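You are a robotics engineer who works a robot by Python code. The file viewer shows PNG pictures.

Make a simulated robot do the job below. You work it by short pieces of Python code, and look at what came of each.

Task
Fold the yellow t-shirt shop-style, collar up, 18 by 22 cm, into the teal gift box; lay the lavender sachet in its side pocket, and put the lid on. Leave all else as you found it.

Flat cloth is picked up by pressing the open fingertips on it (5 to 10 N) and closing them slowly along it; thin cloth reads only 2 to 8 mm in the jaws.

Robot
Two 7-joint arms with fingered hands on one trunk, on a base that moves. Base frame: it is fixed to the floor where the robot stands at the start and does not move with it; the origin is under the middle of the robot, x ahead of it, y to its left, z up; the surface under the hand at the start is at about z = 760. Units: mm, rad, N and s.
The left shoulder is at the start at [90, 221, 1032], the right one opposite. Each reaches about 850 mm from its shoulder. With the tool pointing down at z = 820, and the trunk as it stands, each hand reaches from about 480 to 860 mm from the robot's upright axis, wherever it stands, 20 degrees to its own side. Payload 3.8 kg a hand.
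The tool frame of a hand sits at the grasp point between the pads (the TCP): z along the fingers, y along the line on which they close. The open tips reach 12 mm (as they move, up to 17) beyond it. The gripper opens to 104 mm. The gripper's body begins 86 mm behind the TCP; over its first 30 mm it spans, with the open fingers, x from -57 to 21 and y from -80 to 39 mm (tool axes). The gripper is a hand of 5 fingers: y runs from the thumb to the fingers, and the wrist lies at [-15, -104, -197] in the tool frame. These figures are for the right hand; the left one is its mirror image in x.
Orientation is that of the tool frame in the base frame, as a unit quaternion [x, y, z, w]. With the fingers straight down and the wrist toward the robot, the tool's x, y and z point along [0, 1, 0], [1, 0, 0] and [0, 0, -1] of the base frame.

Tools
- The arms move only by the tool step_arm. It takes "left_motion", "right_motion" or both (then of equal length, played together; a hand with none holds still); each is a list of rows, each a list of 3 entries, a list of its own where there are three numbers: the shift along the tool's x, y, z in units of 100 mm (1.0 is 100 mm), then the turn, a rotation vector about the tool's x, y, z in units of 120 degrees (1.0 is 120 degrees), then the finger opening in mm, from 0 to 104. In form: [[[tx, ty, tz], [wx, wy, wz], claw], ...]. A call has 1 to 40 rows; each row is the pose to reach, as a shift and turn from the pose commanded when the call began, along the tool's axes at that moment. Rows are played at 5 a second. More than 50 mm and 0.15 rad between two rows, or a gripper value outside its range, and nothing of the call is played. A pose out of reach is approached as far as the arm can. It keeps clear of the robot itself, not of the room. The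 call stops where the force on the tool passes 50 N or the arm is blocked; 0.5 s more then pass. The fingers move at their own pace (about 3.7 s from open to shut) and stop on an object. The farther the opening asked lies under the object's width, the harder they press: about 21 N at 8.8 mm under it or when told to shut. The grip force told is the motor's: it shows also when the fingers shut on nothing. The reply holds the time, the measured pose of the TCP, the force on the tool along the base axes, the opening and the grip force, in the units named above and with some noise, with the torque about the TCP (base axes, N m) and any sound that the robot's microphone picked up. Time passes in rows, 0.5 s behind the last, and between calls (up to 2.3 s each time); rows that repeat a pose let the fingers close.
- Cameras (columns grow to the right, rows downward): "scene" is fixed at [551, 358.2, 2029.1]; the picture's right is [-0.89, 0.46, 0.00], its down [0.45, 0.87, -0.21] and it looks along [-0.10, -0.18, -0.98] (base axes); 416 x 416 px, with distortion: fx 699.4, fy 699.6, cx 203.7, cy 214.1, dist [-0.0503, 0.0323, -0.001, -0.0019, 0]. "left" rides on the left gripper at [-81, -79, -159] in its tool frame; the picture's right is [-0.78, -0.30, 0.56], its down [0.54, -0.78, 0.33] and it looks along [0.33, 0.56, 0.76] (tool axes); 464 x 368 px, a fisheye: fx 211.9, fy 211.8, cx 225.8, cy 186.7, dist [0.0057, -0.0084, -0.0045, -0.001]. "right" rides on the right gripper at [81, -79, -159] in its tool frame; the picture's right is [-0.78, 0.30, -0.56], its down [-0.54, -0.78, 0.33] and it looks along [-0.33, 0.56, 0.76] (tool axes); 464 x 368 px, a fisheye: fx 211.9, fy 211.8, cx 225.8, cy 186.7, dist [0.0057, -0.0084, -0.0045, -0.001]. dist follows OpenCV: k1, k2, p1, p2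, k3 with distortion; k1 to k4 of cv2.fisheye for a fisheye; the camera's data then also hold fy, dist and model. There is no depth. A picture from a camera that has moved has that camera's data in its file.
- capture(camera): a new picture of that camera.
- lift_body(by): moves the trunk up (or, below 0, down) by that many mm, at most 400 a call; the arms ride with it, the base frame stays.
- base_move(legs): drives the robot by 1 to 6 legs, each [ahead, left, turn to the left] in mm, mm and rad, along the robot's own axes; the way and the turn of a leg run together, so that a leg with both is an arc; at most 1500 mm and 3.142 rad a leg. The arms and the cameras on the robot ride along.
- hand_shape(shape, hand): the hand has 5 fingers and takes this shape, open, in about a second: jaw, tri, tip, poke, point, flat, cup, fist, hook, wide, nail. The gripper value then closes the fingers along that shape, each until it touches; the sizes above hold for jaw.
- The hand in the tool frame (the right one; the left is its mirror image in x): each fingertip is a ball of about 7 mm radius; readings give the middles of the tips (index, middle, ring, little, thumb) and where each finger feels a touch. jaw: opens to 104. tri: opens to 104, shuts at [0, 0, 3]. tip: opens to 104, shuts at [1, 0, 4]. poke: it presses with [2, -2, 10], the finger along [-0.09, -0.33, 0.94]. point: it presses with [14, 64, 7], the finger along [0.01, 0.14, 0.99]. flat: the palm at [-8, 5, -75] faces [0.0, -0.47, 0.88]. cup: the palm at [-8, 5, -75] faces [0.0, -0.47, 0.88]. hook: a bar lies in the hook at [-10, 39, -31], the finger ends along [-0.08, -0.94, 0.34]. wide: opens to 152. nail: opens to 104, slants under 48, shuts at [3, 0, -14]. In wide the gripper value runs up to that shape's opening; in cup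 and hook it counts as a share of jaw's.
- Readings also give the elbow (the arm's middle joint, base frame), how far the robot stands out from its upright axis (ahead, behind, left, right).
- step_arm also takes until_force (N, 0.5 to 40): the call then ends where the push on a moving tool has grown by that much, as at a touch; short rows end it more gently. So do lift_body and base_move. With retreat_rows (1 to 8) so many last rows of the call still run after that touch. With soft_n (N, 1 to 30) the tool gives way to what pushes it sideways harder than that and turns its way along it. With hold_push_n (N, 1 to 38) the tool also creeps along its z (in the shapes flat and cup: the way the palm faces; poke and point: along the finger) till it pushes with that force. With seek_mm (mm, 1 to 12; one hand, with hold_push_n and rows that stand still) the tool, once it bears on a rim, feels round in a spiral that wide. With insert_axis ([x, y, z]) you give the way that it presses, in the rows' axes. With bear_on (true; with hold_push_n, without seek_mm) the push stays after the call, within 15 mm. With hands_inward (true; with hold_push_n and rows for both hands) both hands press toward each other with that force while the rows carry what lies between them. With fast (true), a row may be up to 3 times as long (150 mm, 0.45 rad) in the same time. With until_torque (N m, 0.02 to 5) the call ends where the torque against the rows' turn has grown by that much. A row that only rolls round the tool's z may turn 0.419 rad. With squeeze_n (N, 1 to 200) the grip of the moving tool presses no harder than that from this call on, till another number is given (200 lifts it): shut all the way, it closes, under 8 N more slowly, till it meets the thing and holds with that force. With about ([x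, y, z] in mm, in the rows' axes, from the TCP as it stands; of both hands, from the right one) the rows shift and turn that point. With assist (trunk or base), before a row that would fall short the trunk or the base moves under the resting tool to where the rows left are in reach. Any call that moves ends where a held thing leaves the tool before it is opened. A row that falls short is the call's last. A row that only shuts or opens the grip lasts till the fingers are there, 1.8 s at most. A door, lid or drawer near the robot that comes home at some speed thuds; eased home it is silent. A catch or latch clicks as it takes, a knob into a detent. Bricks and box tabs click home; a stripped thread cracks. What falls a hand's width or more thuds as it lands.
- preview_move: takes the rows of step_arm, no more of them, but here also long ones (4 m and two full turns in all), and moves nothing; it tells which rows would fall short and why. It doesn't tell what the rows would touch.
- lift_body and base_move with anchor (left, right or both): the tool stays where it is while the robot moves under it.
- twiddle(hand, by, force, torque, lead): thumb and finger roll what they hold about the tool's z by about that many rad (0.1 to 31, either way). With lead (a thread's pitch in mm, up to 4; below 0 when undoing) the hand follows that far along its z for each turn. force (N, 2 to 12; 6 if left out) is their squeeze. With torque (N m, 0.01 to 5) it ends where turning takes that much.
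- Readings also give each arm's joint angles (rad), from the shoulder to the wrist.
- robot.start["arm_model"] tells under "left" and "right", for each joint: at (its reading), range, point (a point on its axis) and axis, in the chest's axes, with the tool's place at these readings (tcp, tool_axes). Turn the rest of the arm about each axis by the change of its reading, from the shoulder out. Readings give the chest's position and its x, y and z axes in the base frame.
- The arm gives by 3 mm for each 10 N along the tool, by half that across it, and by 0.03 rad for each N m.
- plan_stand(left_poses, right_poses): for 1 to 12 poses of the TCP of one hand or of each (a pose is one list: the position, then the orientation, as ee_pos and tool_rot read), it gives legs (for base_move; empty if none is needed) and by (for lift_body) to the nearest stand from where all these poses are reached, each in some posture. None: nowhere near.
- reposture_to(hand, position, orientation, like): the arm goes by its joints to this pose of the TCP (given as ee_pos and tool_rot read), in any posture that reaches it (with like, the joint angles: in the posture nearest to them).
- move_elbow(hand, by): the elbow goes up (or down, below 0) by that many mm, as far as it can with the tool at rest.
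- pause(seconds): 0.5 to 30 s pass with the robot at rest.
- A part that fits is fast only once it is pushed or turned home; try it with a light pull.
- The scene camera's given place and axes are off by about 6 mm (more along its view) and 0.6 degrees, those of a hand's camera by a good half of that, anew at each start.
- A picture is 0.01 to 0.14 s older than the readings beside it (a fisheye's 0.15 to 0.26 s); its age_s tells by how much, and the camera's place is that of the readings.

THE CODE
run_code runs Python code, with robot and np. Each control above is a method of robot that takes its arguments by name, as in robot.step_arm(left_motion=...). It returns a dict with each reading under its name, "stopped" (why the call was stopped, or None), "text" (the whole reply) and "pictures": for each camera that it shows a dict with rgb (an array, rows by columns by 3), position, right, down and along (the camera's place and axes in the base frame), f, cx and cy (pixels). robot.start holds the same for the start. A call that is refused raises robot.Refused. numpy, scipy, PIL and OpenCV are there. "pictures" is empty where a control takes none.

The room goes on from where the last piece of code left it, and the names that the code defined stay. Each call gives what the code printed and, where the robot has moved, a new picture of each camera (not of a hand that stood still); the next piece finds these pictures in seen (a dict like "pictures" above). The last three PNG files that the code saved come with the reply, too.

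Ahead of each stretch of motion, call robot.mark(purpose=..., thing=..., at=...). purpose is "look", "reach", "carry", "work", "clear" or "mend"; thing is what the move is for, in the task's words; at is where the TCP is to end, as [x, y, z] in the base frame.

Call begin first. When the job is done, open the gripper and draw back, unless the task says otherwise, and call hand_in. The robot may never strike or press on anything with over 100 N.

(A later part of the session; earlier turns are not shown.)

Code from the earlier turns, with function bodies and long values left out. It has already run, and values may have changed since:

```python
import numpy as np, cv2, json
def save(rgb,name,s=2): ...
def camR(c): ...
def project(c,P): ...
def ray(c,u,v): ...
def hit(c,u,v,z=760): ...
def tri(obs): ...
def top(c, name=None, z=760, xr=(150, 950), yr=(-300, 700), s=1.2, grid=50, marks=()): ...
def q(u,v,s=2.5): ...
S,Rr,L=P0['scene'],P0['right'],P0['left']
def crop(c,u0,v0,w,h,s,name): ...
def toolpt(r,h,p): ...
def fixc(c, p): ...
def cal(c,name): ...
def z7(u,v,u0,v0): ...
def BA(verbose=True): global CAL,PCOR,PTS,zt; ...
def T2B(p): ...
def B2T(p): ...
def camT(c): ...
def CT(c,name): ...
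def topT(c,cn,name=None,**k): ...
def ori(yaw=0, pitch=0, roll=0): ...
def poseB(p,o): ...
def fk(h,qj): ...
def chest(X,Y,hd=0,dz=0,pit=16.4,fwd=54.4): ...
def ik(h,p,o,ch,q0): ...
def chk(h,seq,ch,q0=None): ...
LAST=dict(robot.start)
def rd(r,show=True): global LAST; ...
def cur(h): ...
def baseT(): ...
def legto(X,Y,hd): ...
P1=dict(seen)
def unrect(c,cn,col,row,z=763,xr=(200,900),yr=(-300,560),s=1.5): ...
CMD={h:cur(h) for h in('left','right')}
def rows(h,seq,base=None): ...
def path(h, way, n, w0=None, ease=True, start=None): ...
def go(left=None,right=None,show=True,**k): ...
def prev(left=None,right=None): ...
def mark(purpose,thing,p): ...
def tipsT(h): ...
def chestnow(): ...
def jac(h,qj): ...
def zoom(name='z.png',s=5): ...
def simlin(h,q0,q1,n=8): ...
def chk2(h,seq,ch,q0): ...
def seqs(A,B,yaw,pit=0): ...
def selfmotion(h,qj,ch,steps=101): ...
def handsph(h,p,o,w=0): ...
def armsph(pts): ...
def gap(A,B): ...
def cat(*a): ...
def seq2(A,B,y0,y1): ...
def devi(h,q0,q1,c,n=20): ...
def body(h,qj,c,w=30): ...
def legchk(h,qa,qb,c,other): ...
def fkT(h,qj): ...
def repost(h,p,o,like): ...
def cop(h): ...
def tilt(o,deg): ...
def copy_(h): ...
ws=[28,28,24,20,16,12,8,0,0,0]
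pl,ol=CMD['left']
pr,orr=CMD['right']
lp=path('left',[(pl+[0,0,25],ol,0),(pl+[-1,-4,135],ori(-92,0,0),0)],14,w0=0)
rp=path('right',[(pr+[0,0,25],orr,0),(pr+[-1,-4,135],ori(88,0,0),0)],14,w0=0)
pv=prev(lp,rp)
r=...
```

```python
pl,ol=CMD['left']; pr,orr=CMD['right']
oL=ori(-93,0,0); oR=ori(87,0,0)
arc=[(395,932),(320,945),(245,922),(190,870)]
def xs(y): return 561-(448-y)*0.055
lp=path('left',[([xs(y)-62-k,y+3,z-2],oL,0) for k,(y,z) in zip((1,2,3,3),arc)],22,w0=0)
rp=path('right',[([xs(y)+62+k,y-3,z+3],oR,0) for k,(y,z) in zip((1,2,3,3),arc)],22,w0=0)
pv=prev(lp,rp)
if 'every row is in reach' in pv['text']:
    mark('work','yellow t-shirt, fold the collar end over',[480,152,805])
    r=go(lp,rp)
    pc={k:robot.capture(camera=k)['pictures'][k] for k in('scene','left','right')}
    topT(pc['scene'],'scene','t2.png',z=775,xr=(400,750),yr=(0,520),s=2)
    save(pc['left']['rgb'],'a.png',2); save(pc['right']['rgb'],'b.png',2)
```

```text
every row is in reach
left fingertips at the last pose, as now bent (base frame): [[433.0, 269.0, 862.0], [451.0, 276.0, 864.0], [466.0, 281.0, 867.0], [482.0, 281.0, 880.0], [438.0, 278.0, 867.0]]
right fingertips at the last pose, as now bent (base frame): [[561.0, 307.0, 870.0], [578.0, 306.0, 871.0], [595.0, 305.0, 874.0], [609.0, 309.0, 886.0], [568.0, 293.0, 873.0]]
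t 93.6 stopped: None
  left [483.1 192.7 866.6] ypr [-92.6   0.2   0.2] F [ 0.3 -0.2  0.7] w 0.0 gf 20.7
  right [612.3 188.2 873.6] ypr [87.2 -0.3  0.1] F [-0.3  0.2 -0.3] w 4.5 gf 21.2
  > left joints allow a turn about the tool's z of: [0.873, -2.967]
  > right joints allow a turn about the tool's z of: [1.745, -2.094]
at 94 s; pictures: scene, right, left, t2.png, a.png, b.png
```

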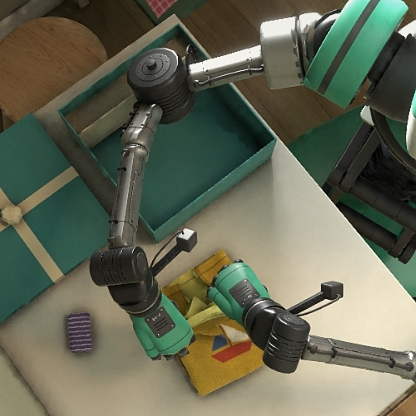

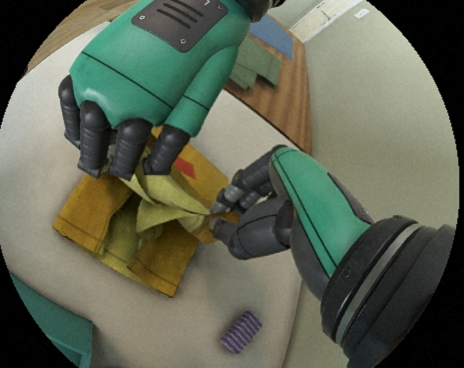

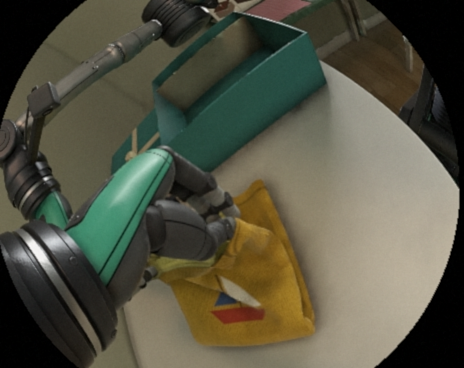

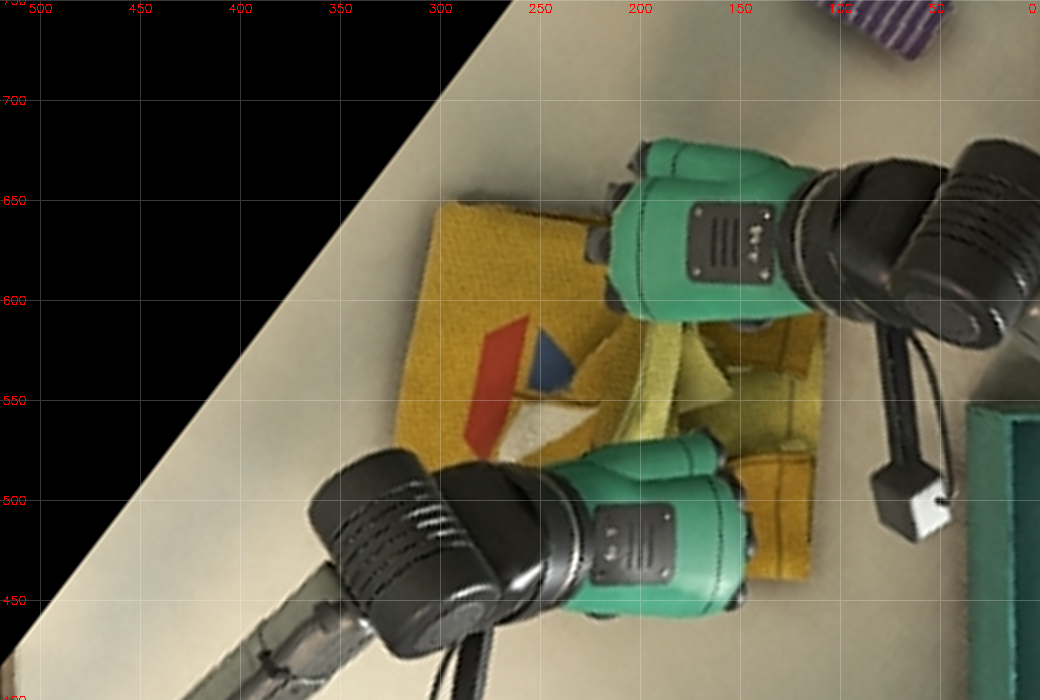

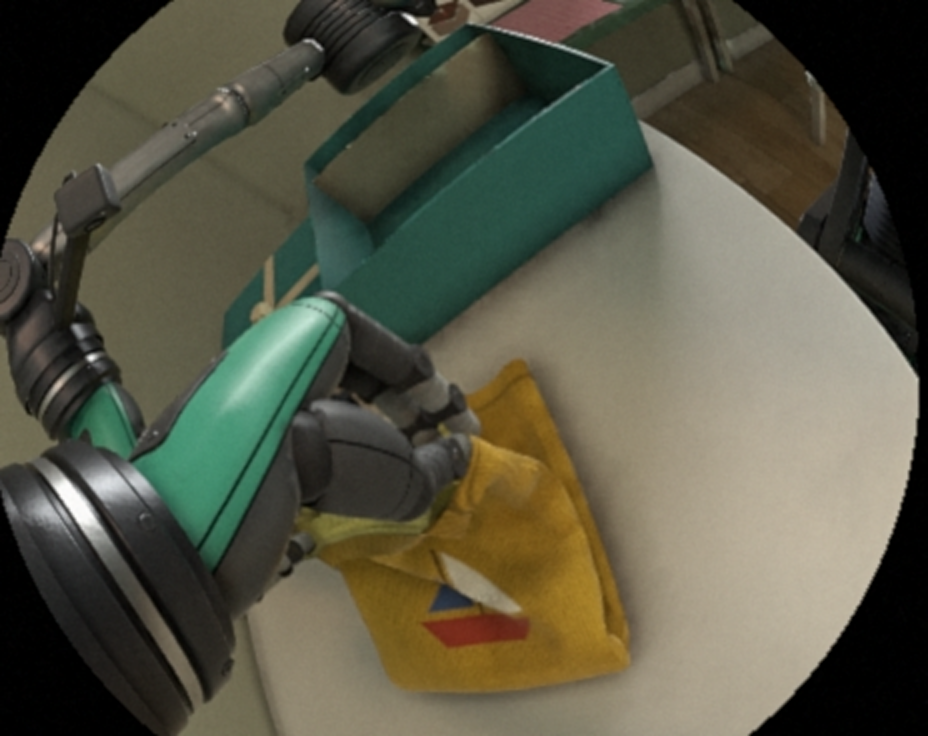

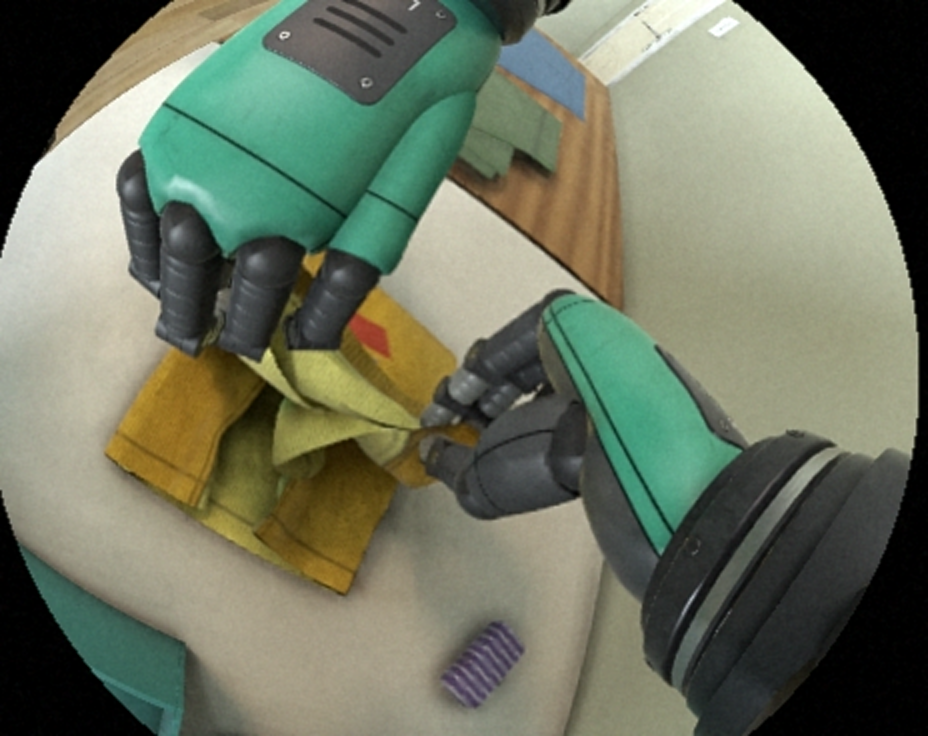

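```python
lp=path('left',[([481,172,832],oL,0),([479,163,806],oL,0)],8,w0=0)
rp=path('right',[([613,180,838],oR,0),([614,177,812],oR,0)],8,w0=0)
r=go(lp,rp)
pc={k:robot.capture(camera=k)['pictures'][k] for k in('scene','left','right')}
topT(pc['scene'],'scene','t2.png',z=778,xr=(420,700),yr=(40,380),s=3,grid=20)
crop(pc['left'],130,130,220,238,4,'a.png'); crop(pc['right'],0,90,300,270,3.4,'b.png');
```

```text
t 95.9 stopped: None
  left [480.3 162.7 804.9] ypr [-92.7  -0.1   0.4] F [ 0.3 -0.4  0.6] w 0.0 gf 21.6
  right [614.7 177.3 812.6] ypr [87.1 -0.3  0.1] F [-0.3  0.1  0.1] w 4.5 gf 21.1
  > left joints allow a turn about the tool's z of: [0.873, -2.618]
  > right joints allow a turn about the tool's z of: [1.571, -2.269]
at 96 s; pictures: scene, right, left, t2.png, a.png, b.png
```

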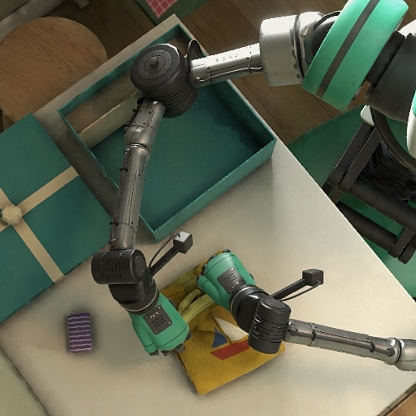

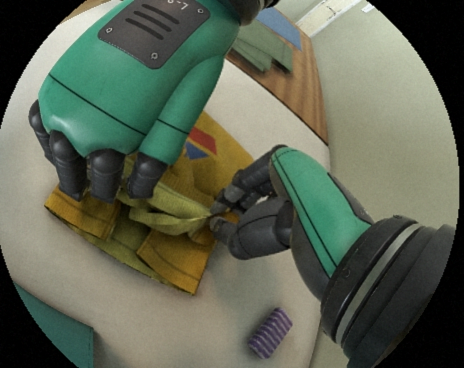

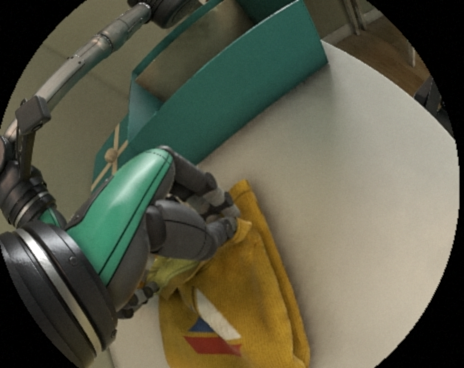

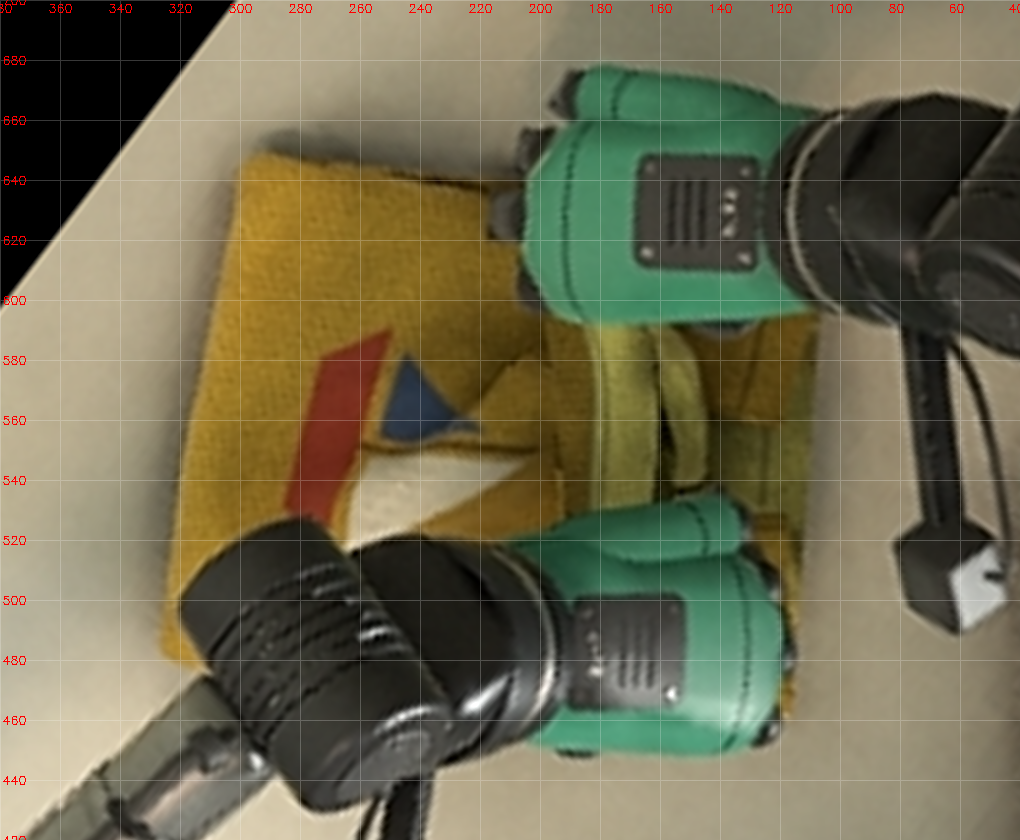

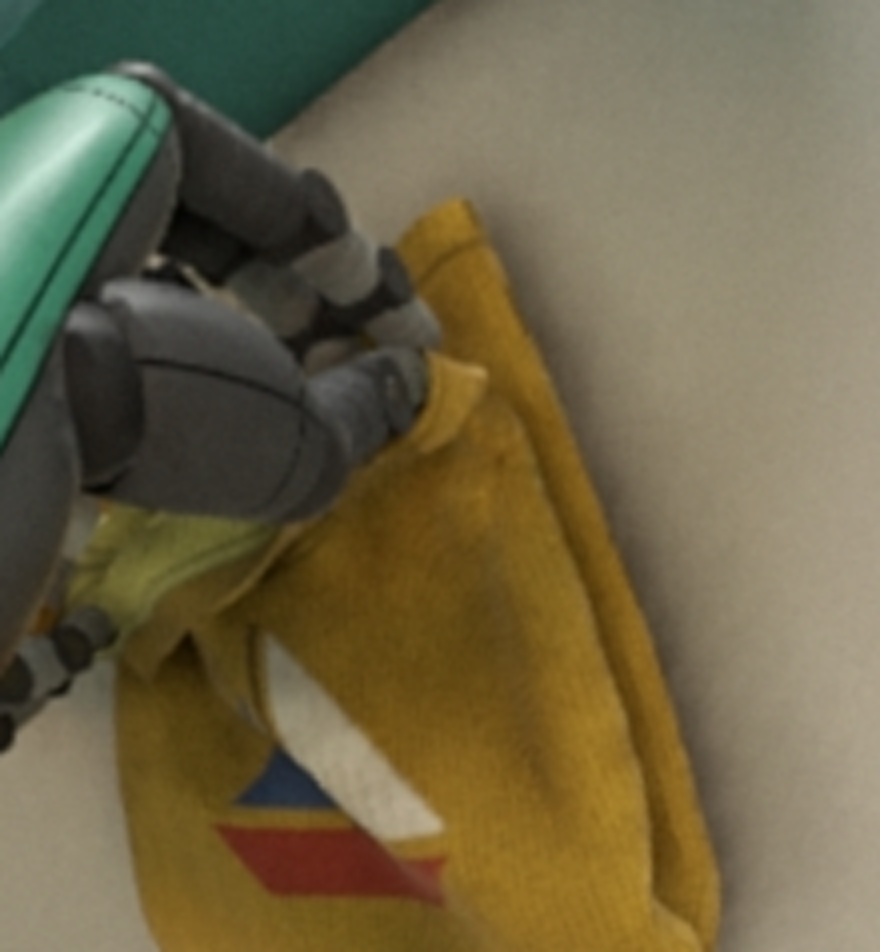

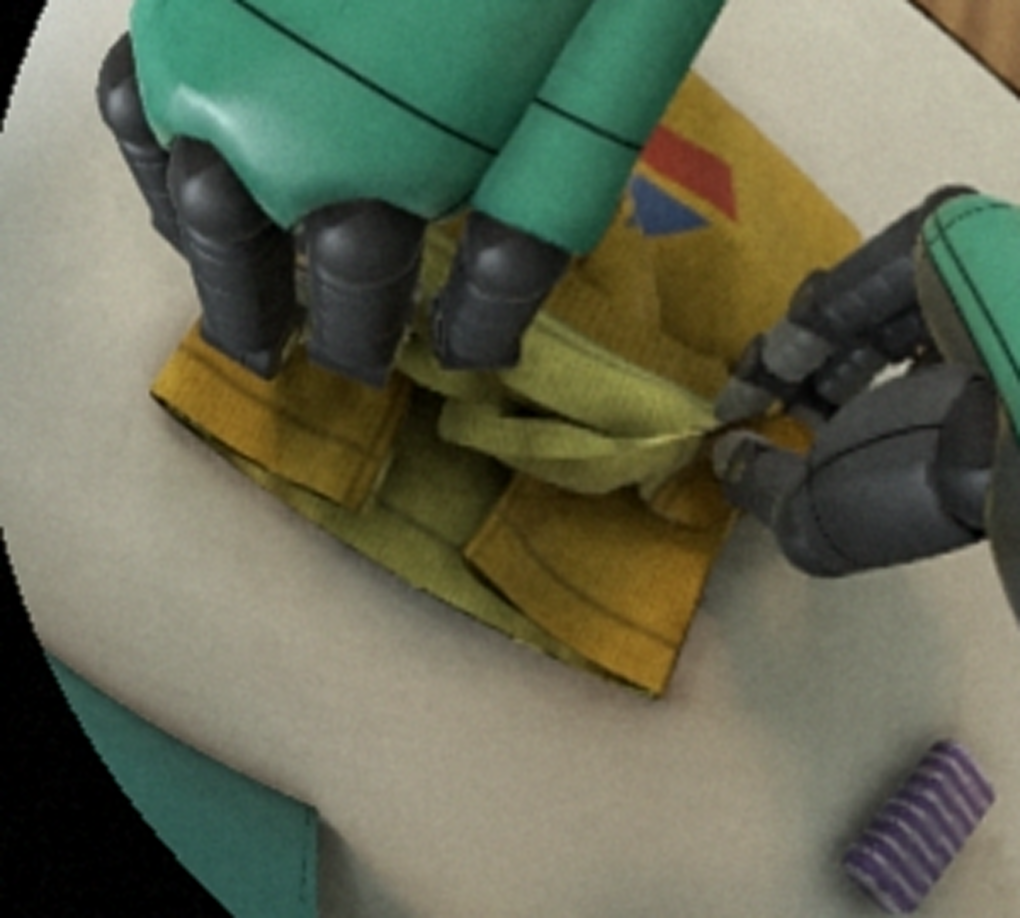

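```python
LW=[(212,862),(295,912),(388,902),(318,915),(250,912),(195,866),(168,833),(152,806)]
RW=[(225,865),(300,908),(385,899),(325,905),(270,897),(216,863),(189,836),(173,812)]
kk=[4,4,4,5,6,7,8,8]
def xs(y): return 561-(448-y)*0.058
l1=[([xs(y)-62-k-1,y,z],oL,0) for k,(y,z) in zip(kk,LW)]; r1=[([xs(y)+62+k-1,y,z],oR,0) for k,(y,z) in zip(kk,RW)]
lp=path('left',l1[:3],17,w0=0); rp=path('right',r1[:3],17,w0=0)
lp+=path('left',l1[3:],22,w0=0,start=lp[-1][:2]); rp+=path('right',r1[3:],22,w0=0,start=rp[-1][:2])
print([round(np.linalg.norm(a[0]-b[0])) for a,b in zip(lp,rp)])
pv=prev(lp,rp)
if 'every row is in reach' in pv['text']:
    mark('mend','yellow t-shirt, square the cross fold',lp[-1][0])
    r=go(lp,rp)
    pc={k:robot.capture(camera=k)['pictures'][k] for k in('scene','left','right')}
    topT(pc['scene'],'scene','t2.png',z=778,xr=(420,700),yr=(40,380),s=3,grid=20)
    crop(pc['left'],130,130,220,238,4,'a.png'); crop(pc['right'],0,90,300,270,3.4,'b.png');
```

```text
[135, 135, 135, 134, 134, 133, 133, 132, 132, 132, 132, 132, 132, 132, 132, 132, 132, 132, 132, 133, 133, 134, 134, 135, 136, 137, 138, 139, 140, 140, 140, 140, 141, 142, 142, 143, 143, 143, 143]
every row is in reach
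left fingertips at the last pose, as now bent (base frame): [[432.0, 227.0, 800.0], [450.0, 234.0, 802.0], [465.0, 239.0, 805.0], [481.0, 240.0, 818.0], [438.0, 237.0, 805.0]]
right fingertips at the last pose, as now bent (base frame): [[565.0, 294.0, 809.0], [583.0, 292.0, 810.0], [600.0, 291.0, 813.0], [614.0, 295.0, 825.0], [572.0, 279.0, 812.0]]
t 104.2 stopped: None
  left [474.3 151.7 805.2] ypr [-92.7  -0.1   0.4] F [0.2 0.1 0.3] w 0.0 gf 21.1
  right [614.6 173.1 812.6] ypr [87.1 -0.3  0.3] F [-0.2  0.2  0. ] w 4.5 gf 21.1
  > left joints allow a turn about the tool's z of: [0.873, -2.618]
  > right joints allow a turn about the tool's z of: [1.571, -2.269]
at 104 s; pictures: scene, right, left, t2.png, a.png, b.png
```

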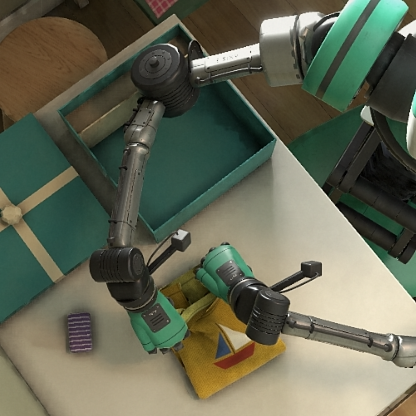

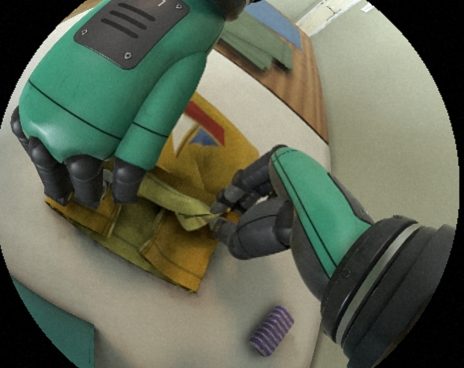

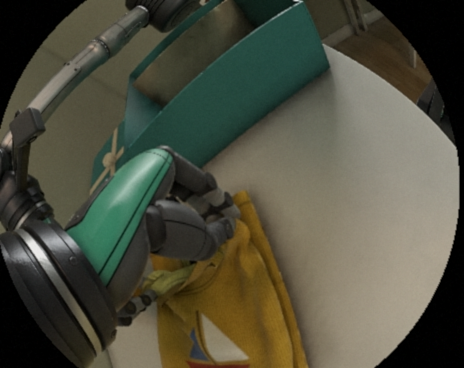

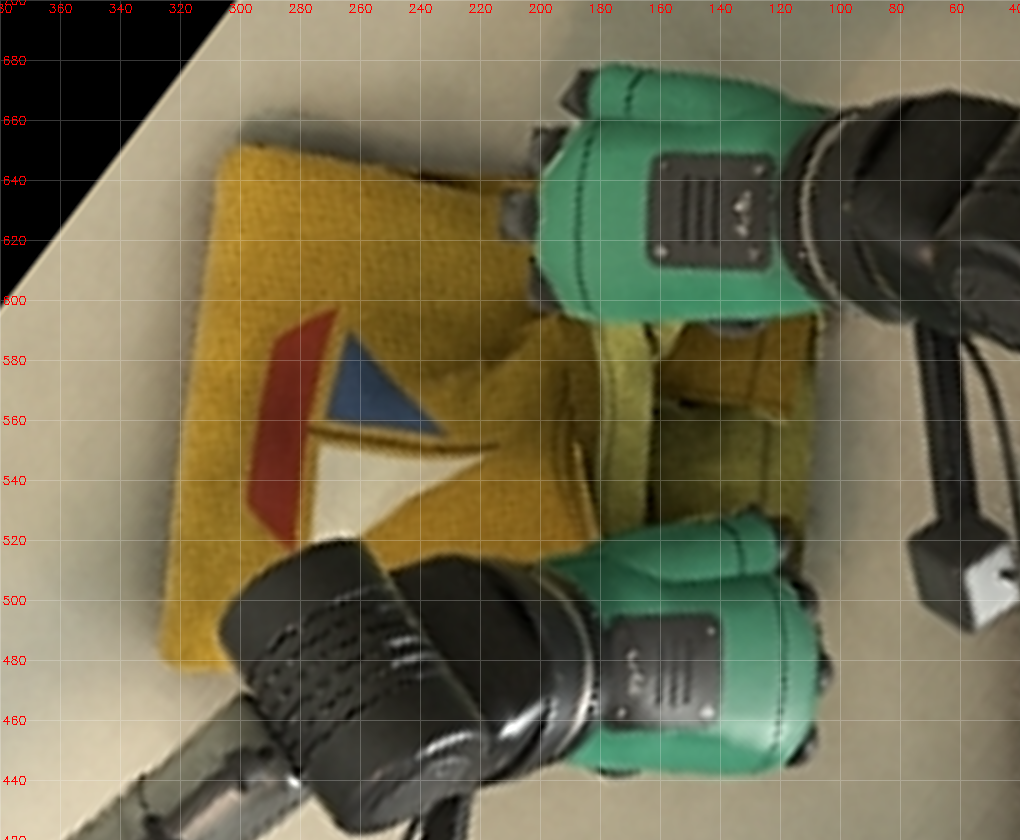

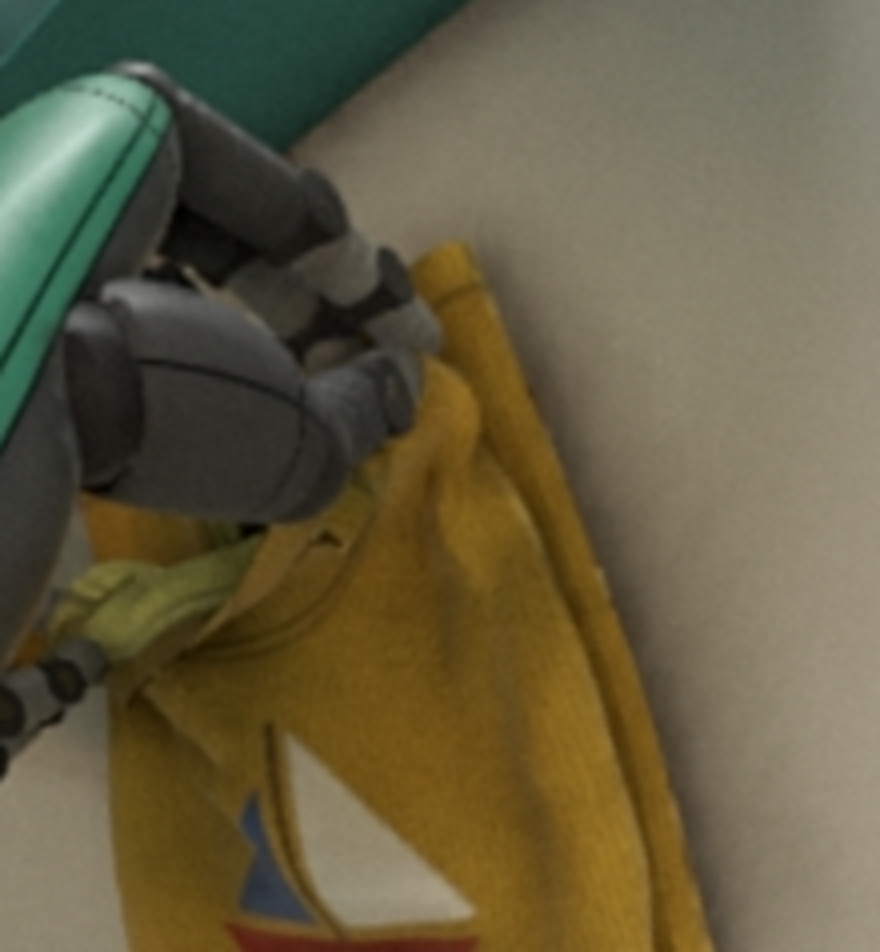

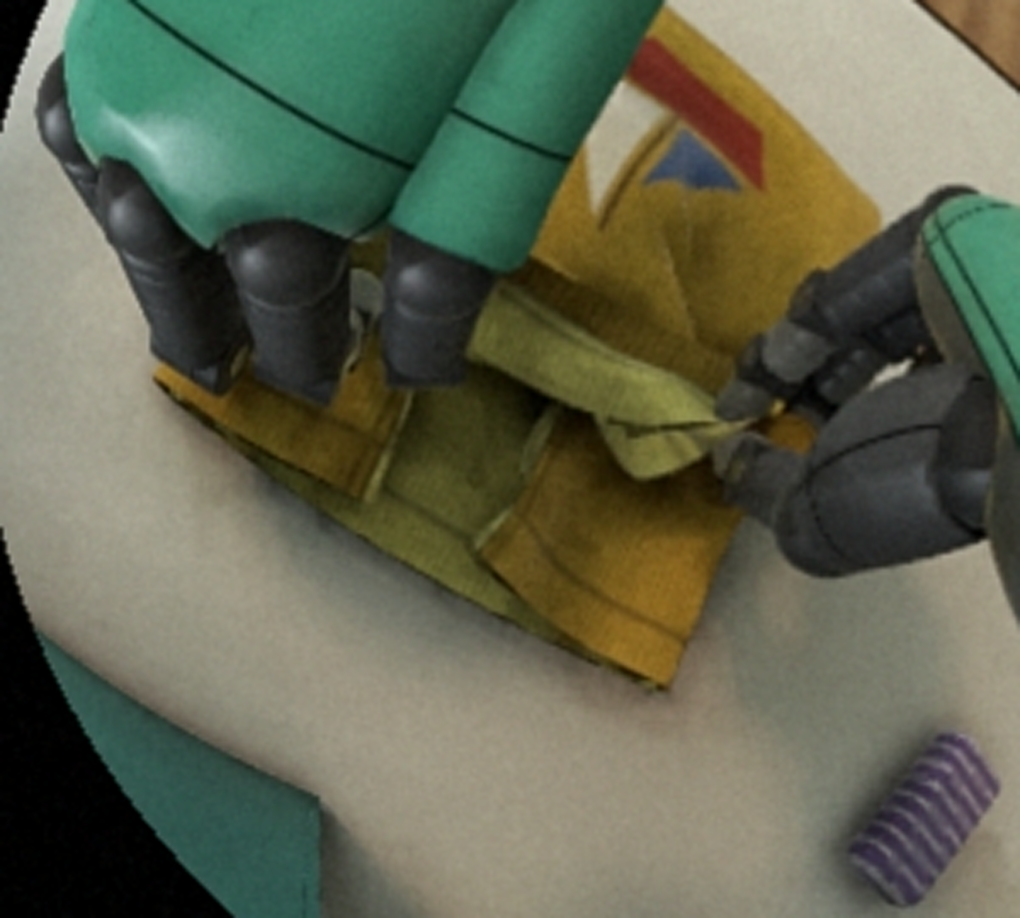

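```python
def cq(col,row,u0,v0,s): return ((col+.5)/s-.5+u0,(row+.5)/s-.5+v0)
cs,cl,cr=[CT(pc[k],k) for k in('scene','left','right')]
def us(col,row): return unrect(pc['scene'],'scene',col,row,z=778,xr=(420,700),yr=(40,380),s=3)
print('mast top',tri([(cs,*us(497,446)),(cl,*cq(270,722,130,130,4)),(cr,*cq(600,228,0,90,3.4))]))
print('blue tip',tri([(cs,*us(449,434)),(cr,*cq(645,182,0,90,3.4))]))
print('white corner',tri([(cs,*us(310,556)),(cl,*cq(478,918,130,130,4))]))
print('hull far',tri([(cs,*us(339,307)),(cr,*cq(764,190,0,90,3.4))]))
print('hem far',hit(cr,*cq(668,686,0,90,3.4),770).round(),'hem near',hit(cr,*cq(153,376,0,90,3.4),770).round(),hit(cl,*cq(465,242,130,130,4),768).round())
```

```text
mast top (array([552.5, 214.5, 797.2]), [[-0.3, 0.1], [-3.4, 4.8], [-6.1, 1.7]])
blue tip (array([558.4, 230.5, 814.1]), [[-0.9, 0.5], [-1.2, -1.2]])
white corner (array([515.7, 274.9, 788. ]), [[-0.7, -0.5], [0.9, 1.2]])
hull far (array([598.5, 266.3, 801.2]), [[-0.4, 0.2], [-0.4, -0.5]])
hem far [637. 110. 770.] hem near [465. 122. 770.] [458. 111. 768.]
at 104 s; pictures: none, as the robot has not moved
```

```python
pl,ol=CMD['left']; pr,orr=CMD['right']
lp=[];rp=[]
for i in range(1,6):
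    lp.append(([474+i*.6,152-2.6*i,805-.6*i],ori(-93,2*i,0),5.2*i)); rp.append(([614.6-i*.4,173-2.8*i,812-.7*i],ori(87,-1.4*i,0),max(8,5.6*i)))
lp+=path('left',[([486,110,801],ori(-93,13,0),26),([488,92,802],ori(-93,15,0),26),([486,88,820],ori(-92,15,0),26),([470,120,900],ori(-85,5,0),26)],16,w0=26,start=lp[-1][:2])
rp+=path('right',[([606,115,808],ori(87,-8,0),28),([603,80,807],ori(87,-8,0),28),([604,72,825],ori(87,-6,0),28),([615,85,905],ori(87,0,0),28)],16,w0=28,start=rp[-1][:2])
BOX=(np.array([277,-247,760]),np.array([548,35,868]))
def boxgap(B,lo=BOX[0],hi=BOX[1]):
    d=np.maximum(np.maximum(lo-B[0],B[0]-hi),0); return float((np.linalg.norm(d,axis=1)-B[1]).min())
print([round(gap(handsph('left',*a),handsph('right',*b))) for a,b in zip(lp,rp)])
print([round(boxgap(handsph('left',*a))) for a in lp]); print([round(boxgap(handsph('right',*a))) for a in rp])
pv=prev(lp,rp)
```

```text
[52, 54, 55, 54, 53, 51, 48, 44, 42, 39, 38, 38, 41, 43, 46, 49, 53, 57, 60, 64, 66]
[70, 69, 67, 65, 61, 57, 51, 43, 34, 23, 16, 13, 13, 15, 21, 29, 37, 44, 51, 57, 63]
[93, 92, 91, 90, 88, 83, 76, 69, 60, 52, 45, 41, 41, 43, 45, 47, 51, 57, 62, 67, 71]
every row is in reach
left fingertips at the last pose, as now bent (base frame): [[437.0, 194.0, 895.0], [453.0, 203.0, 896.0], [467.0, 211.0, 899.0], [483.0, 214.0, 912.0], [441.0, 205.0, 899.0]]
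right fingertips at the last pose, as now bent (base frame): [[583.0, 208.0, 902.0], [600.0, 206.0, 903.0], [618.0, 205.0, 906.0], [631.0, 209.0, 918.0], [590.0, 194.0, 905.0]]
at 104 s; pictures: scene
```

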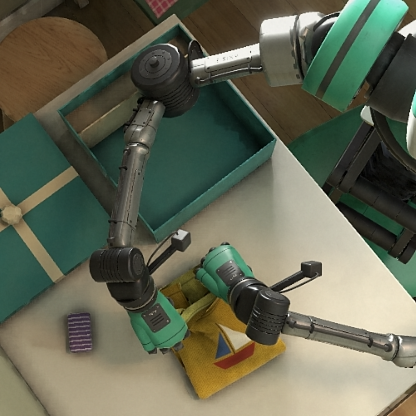

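```python
mark('clear','yellow t-shirt, collar end',[470,120,900])
r=go(lp,rp)
pc={k:robot.capture(camera=k)['pictures'][k] for k in('scene','left','right')}
topT(pc['scene'],'scene','t2.png',z=785,xr=(420,700),yr=(40,380),s=3,grid=20)
save(pc['left']['rgb'],'a.png',2.2); save(pc['right']['rgb'],'b.png',2.2)
```

```text
t 108.9 stopped: None
  left [471.6 120.  899.1] ypr [-84.7   4.9   0.2] F [-0.2 -0.3  0.2] w 25.2 gf 0.0
  right [616.1  85.9 906.2] ypr [87.2 -0.2  0.2] F [-0.3  0.1 -0.3] w 26.2 gf 0.1
  > left joints allow a turn about the tool's z of: [0.873, -2.269]
  > right joints allow a turn about the tool's z of: [3.84, -1.92]
at 109 s; pictures: scene, right, left, t2.png, a.png, b.png
```

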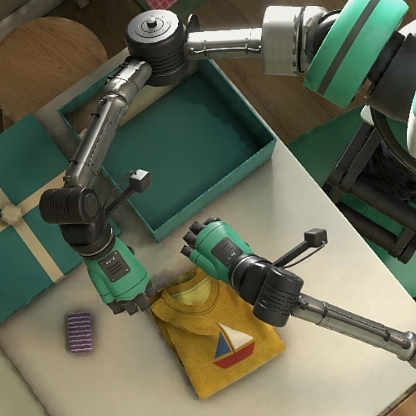

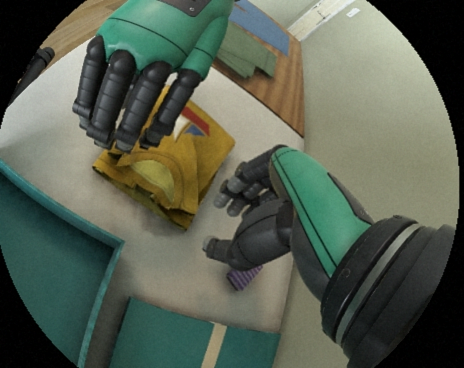

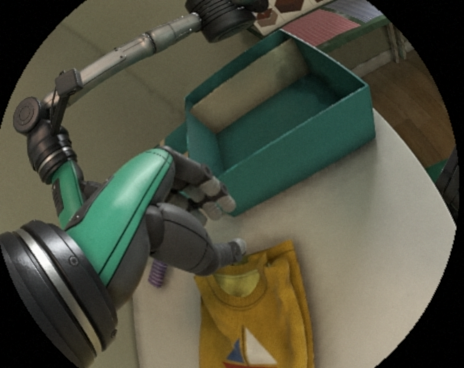

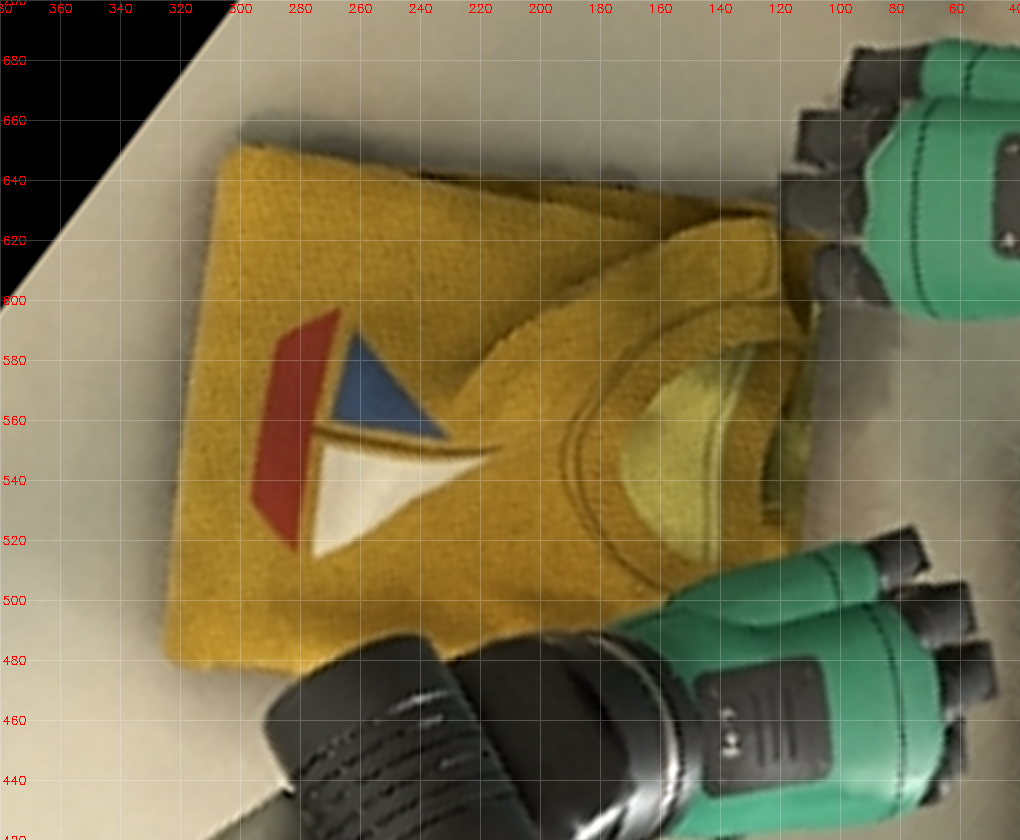

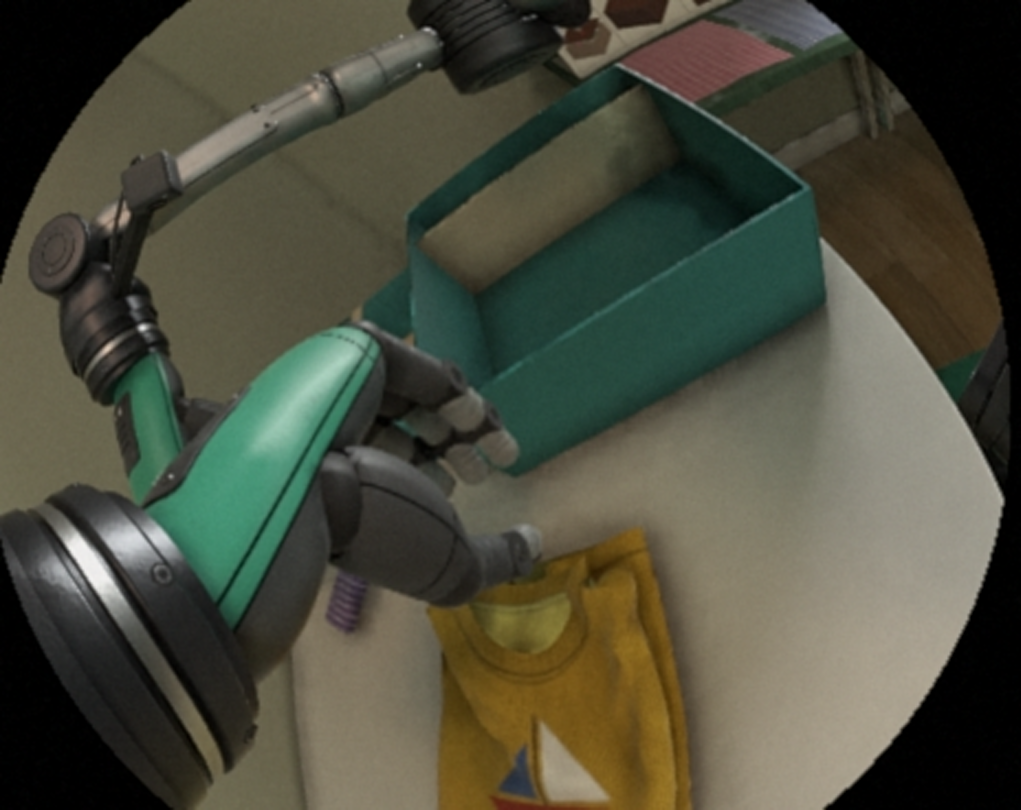

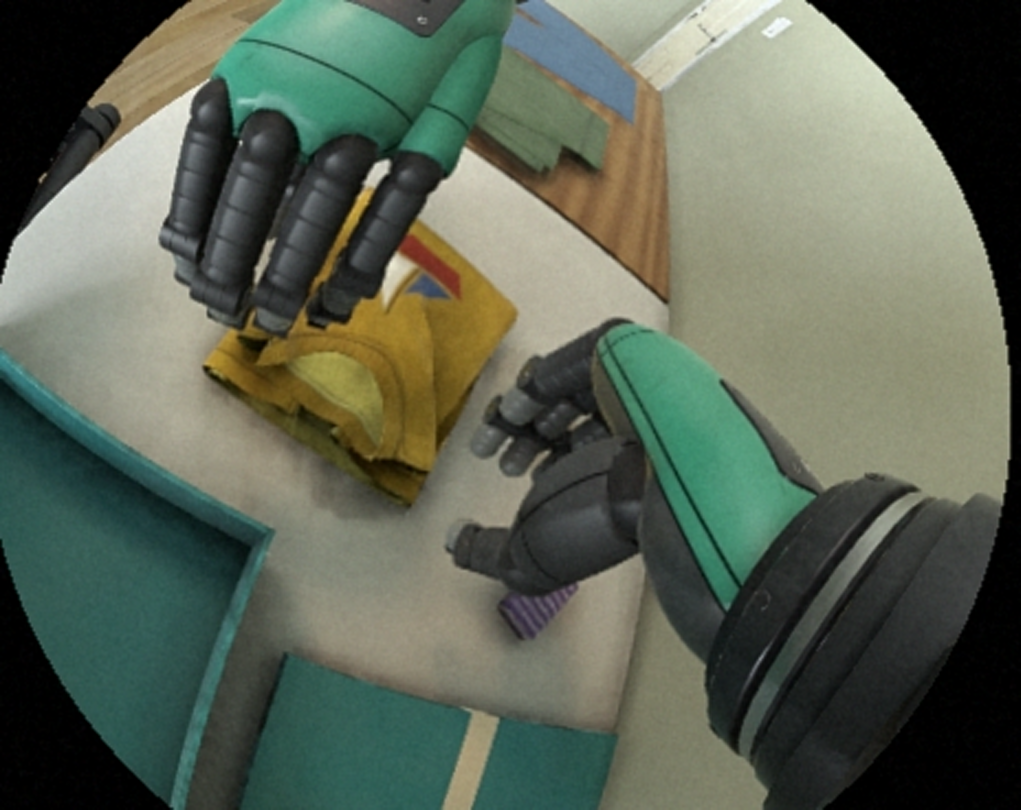

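```python
P6=pc
cs0=CT(P1['scene'],'scene'); cr0=CT(Rr,'right'); cl6=CT(P6['left'],'left'); cr6=CT(P6['right'],'right')
def u1(col,row): return unrect(P1['scene'],'scene',col,row) 
# rim corners and divider ends (the rectified scene picture was made with the earlier fit, so read them again from raw pixels)
crop(P1['scene'],40,0,250,250,4,'a.png');
from scipy.optimize import minimize
WALLS=[(np.array([277,30,760]),np.array([548,35,868])),(np.array([277,-247,760]),np.array([548,-243,868])),
       (np.array([277,-247,760]),np.array([281,35,868])),(np.array([544,-247,760]),np.array([548,35,868])),(np.array([277,-190,760]),np.array([548,-186,856]))]
def wallgap(B): return min(boxgap(B,*w) for w in WALLS)
for h_ in(50,70,90):
  for (yl0,yr0) in[(-30,30),(-130,50)]:
    def f(x):
        A=handsph('left',[470,-78+58,765+h_],ori(*x[:3]),24); B=handsph('right',[470,-78-58,765+h_],ori(*x[3:]),24)
        return A,B
    def cost(x):
        A,B=f(x); g=min(wallgap(A),wallgap(B),gap(A,B)-15)
        return -min(g,12)+0.002*np.sum((x-[yl0,0,0,yr0,0,0])**2)
    s=minimize(cost,[yl0,-10,0,yr0,-10,0],method='Nelder-Mead',options=dict(maxfev=900,initial_simplex=np.array([yl0,-10,0,yr0,-10,0])+np.vstack([np.zeros(6),np.eye(6)*12])))
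    A,B=f(s.x); print(h_,s.x.round(),round(wallgap(A)),round(wallgap(B)),round(gap(A,B)))
for yl in(10,25,40,55,-70,-96):
    print(yl,[(yr_,round(gap(handsph('left',[503,302,780],ori(yl,-12 if yl>0 else 12),45),handsph('right',[619,289,785],ori(yr_,-12),45)))) for yr_ in(84,100,115,130)])
```

```text
50 [-41.  -1.  21.  30.  -7.   1.] 12 11 26
50 [-147.  -12.    7.   26.   -1.   -3.] 12 12 27
70 [-30.   6.  11.  34.  -1.   7.] 12 12 28
70 [-141.   -6.    4.   35.   -1.    7.] 12 12 28
90 [-32.   2.  -3.  32.   2.   3.] 18 19 27
90 [-134.    4.    8.   43.    4.    5.] 12 16 27
10 [(84, 15), (100, 18), (115, 17), (130, 6)]
25 [(84, 1), (100, -5), (115, 9), (130, 7)]
40 [(84, -8), (100, -27), (115, -17), (130, 7)]
55 [(84, -20), (100, -39), (115, -42), (130, -16)]
-70 [(84, 44), (100, 34), (115, 25), (130, 16)]
-96 [(84, 39), (100, 30), (115, 22), (130, 13)]
at 109 s; pictures: a.png
```

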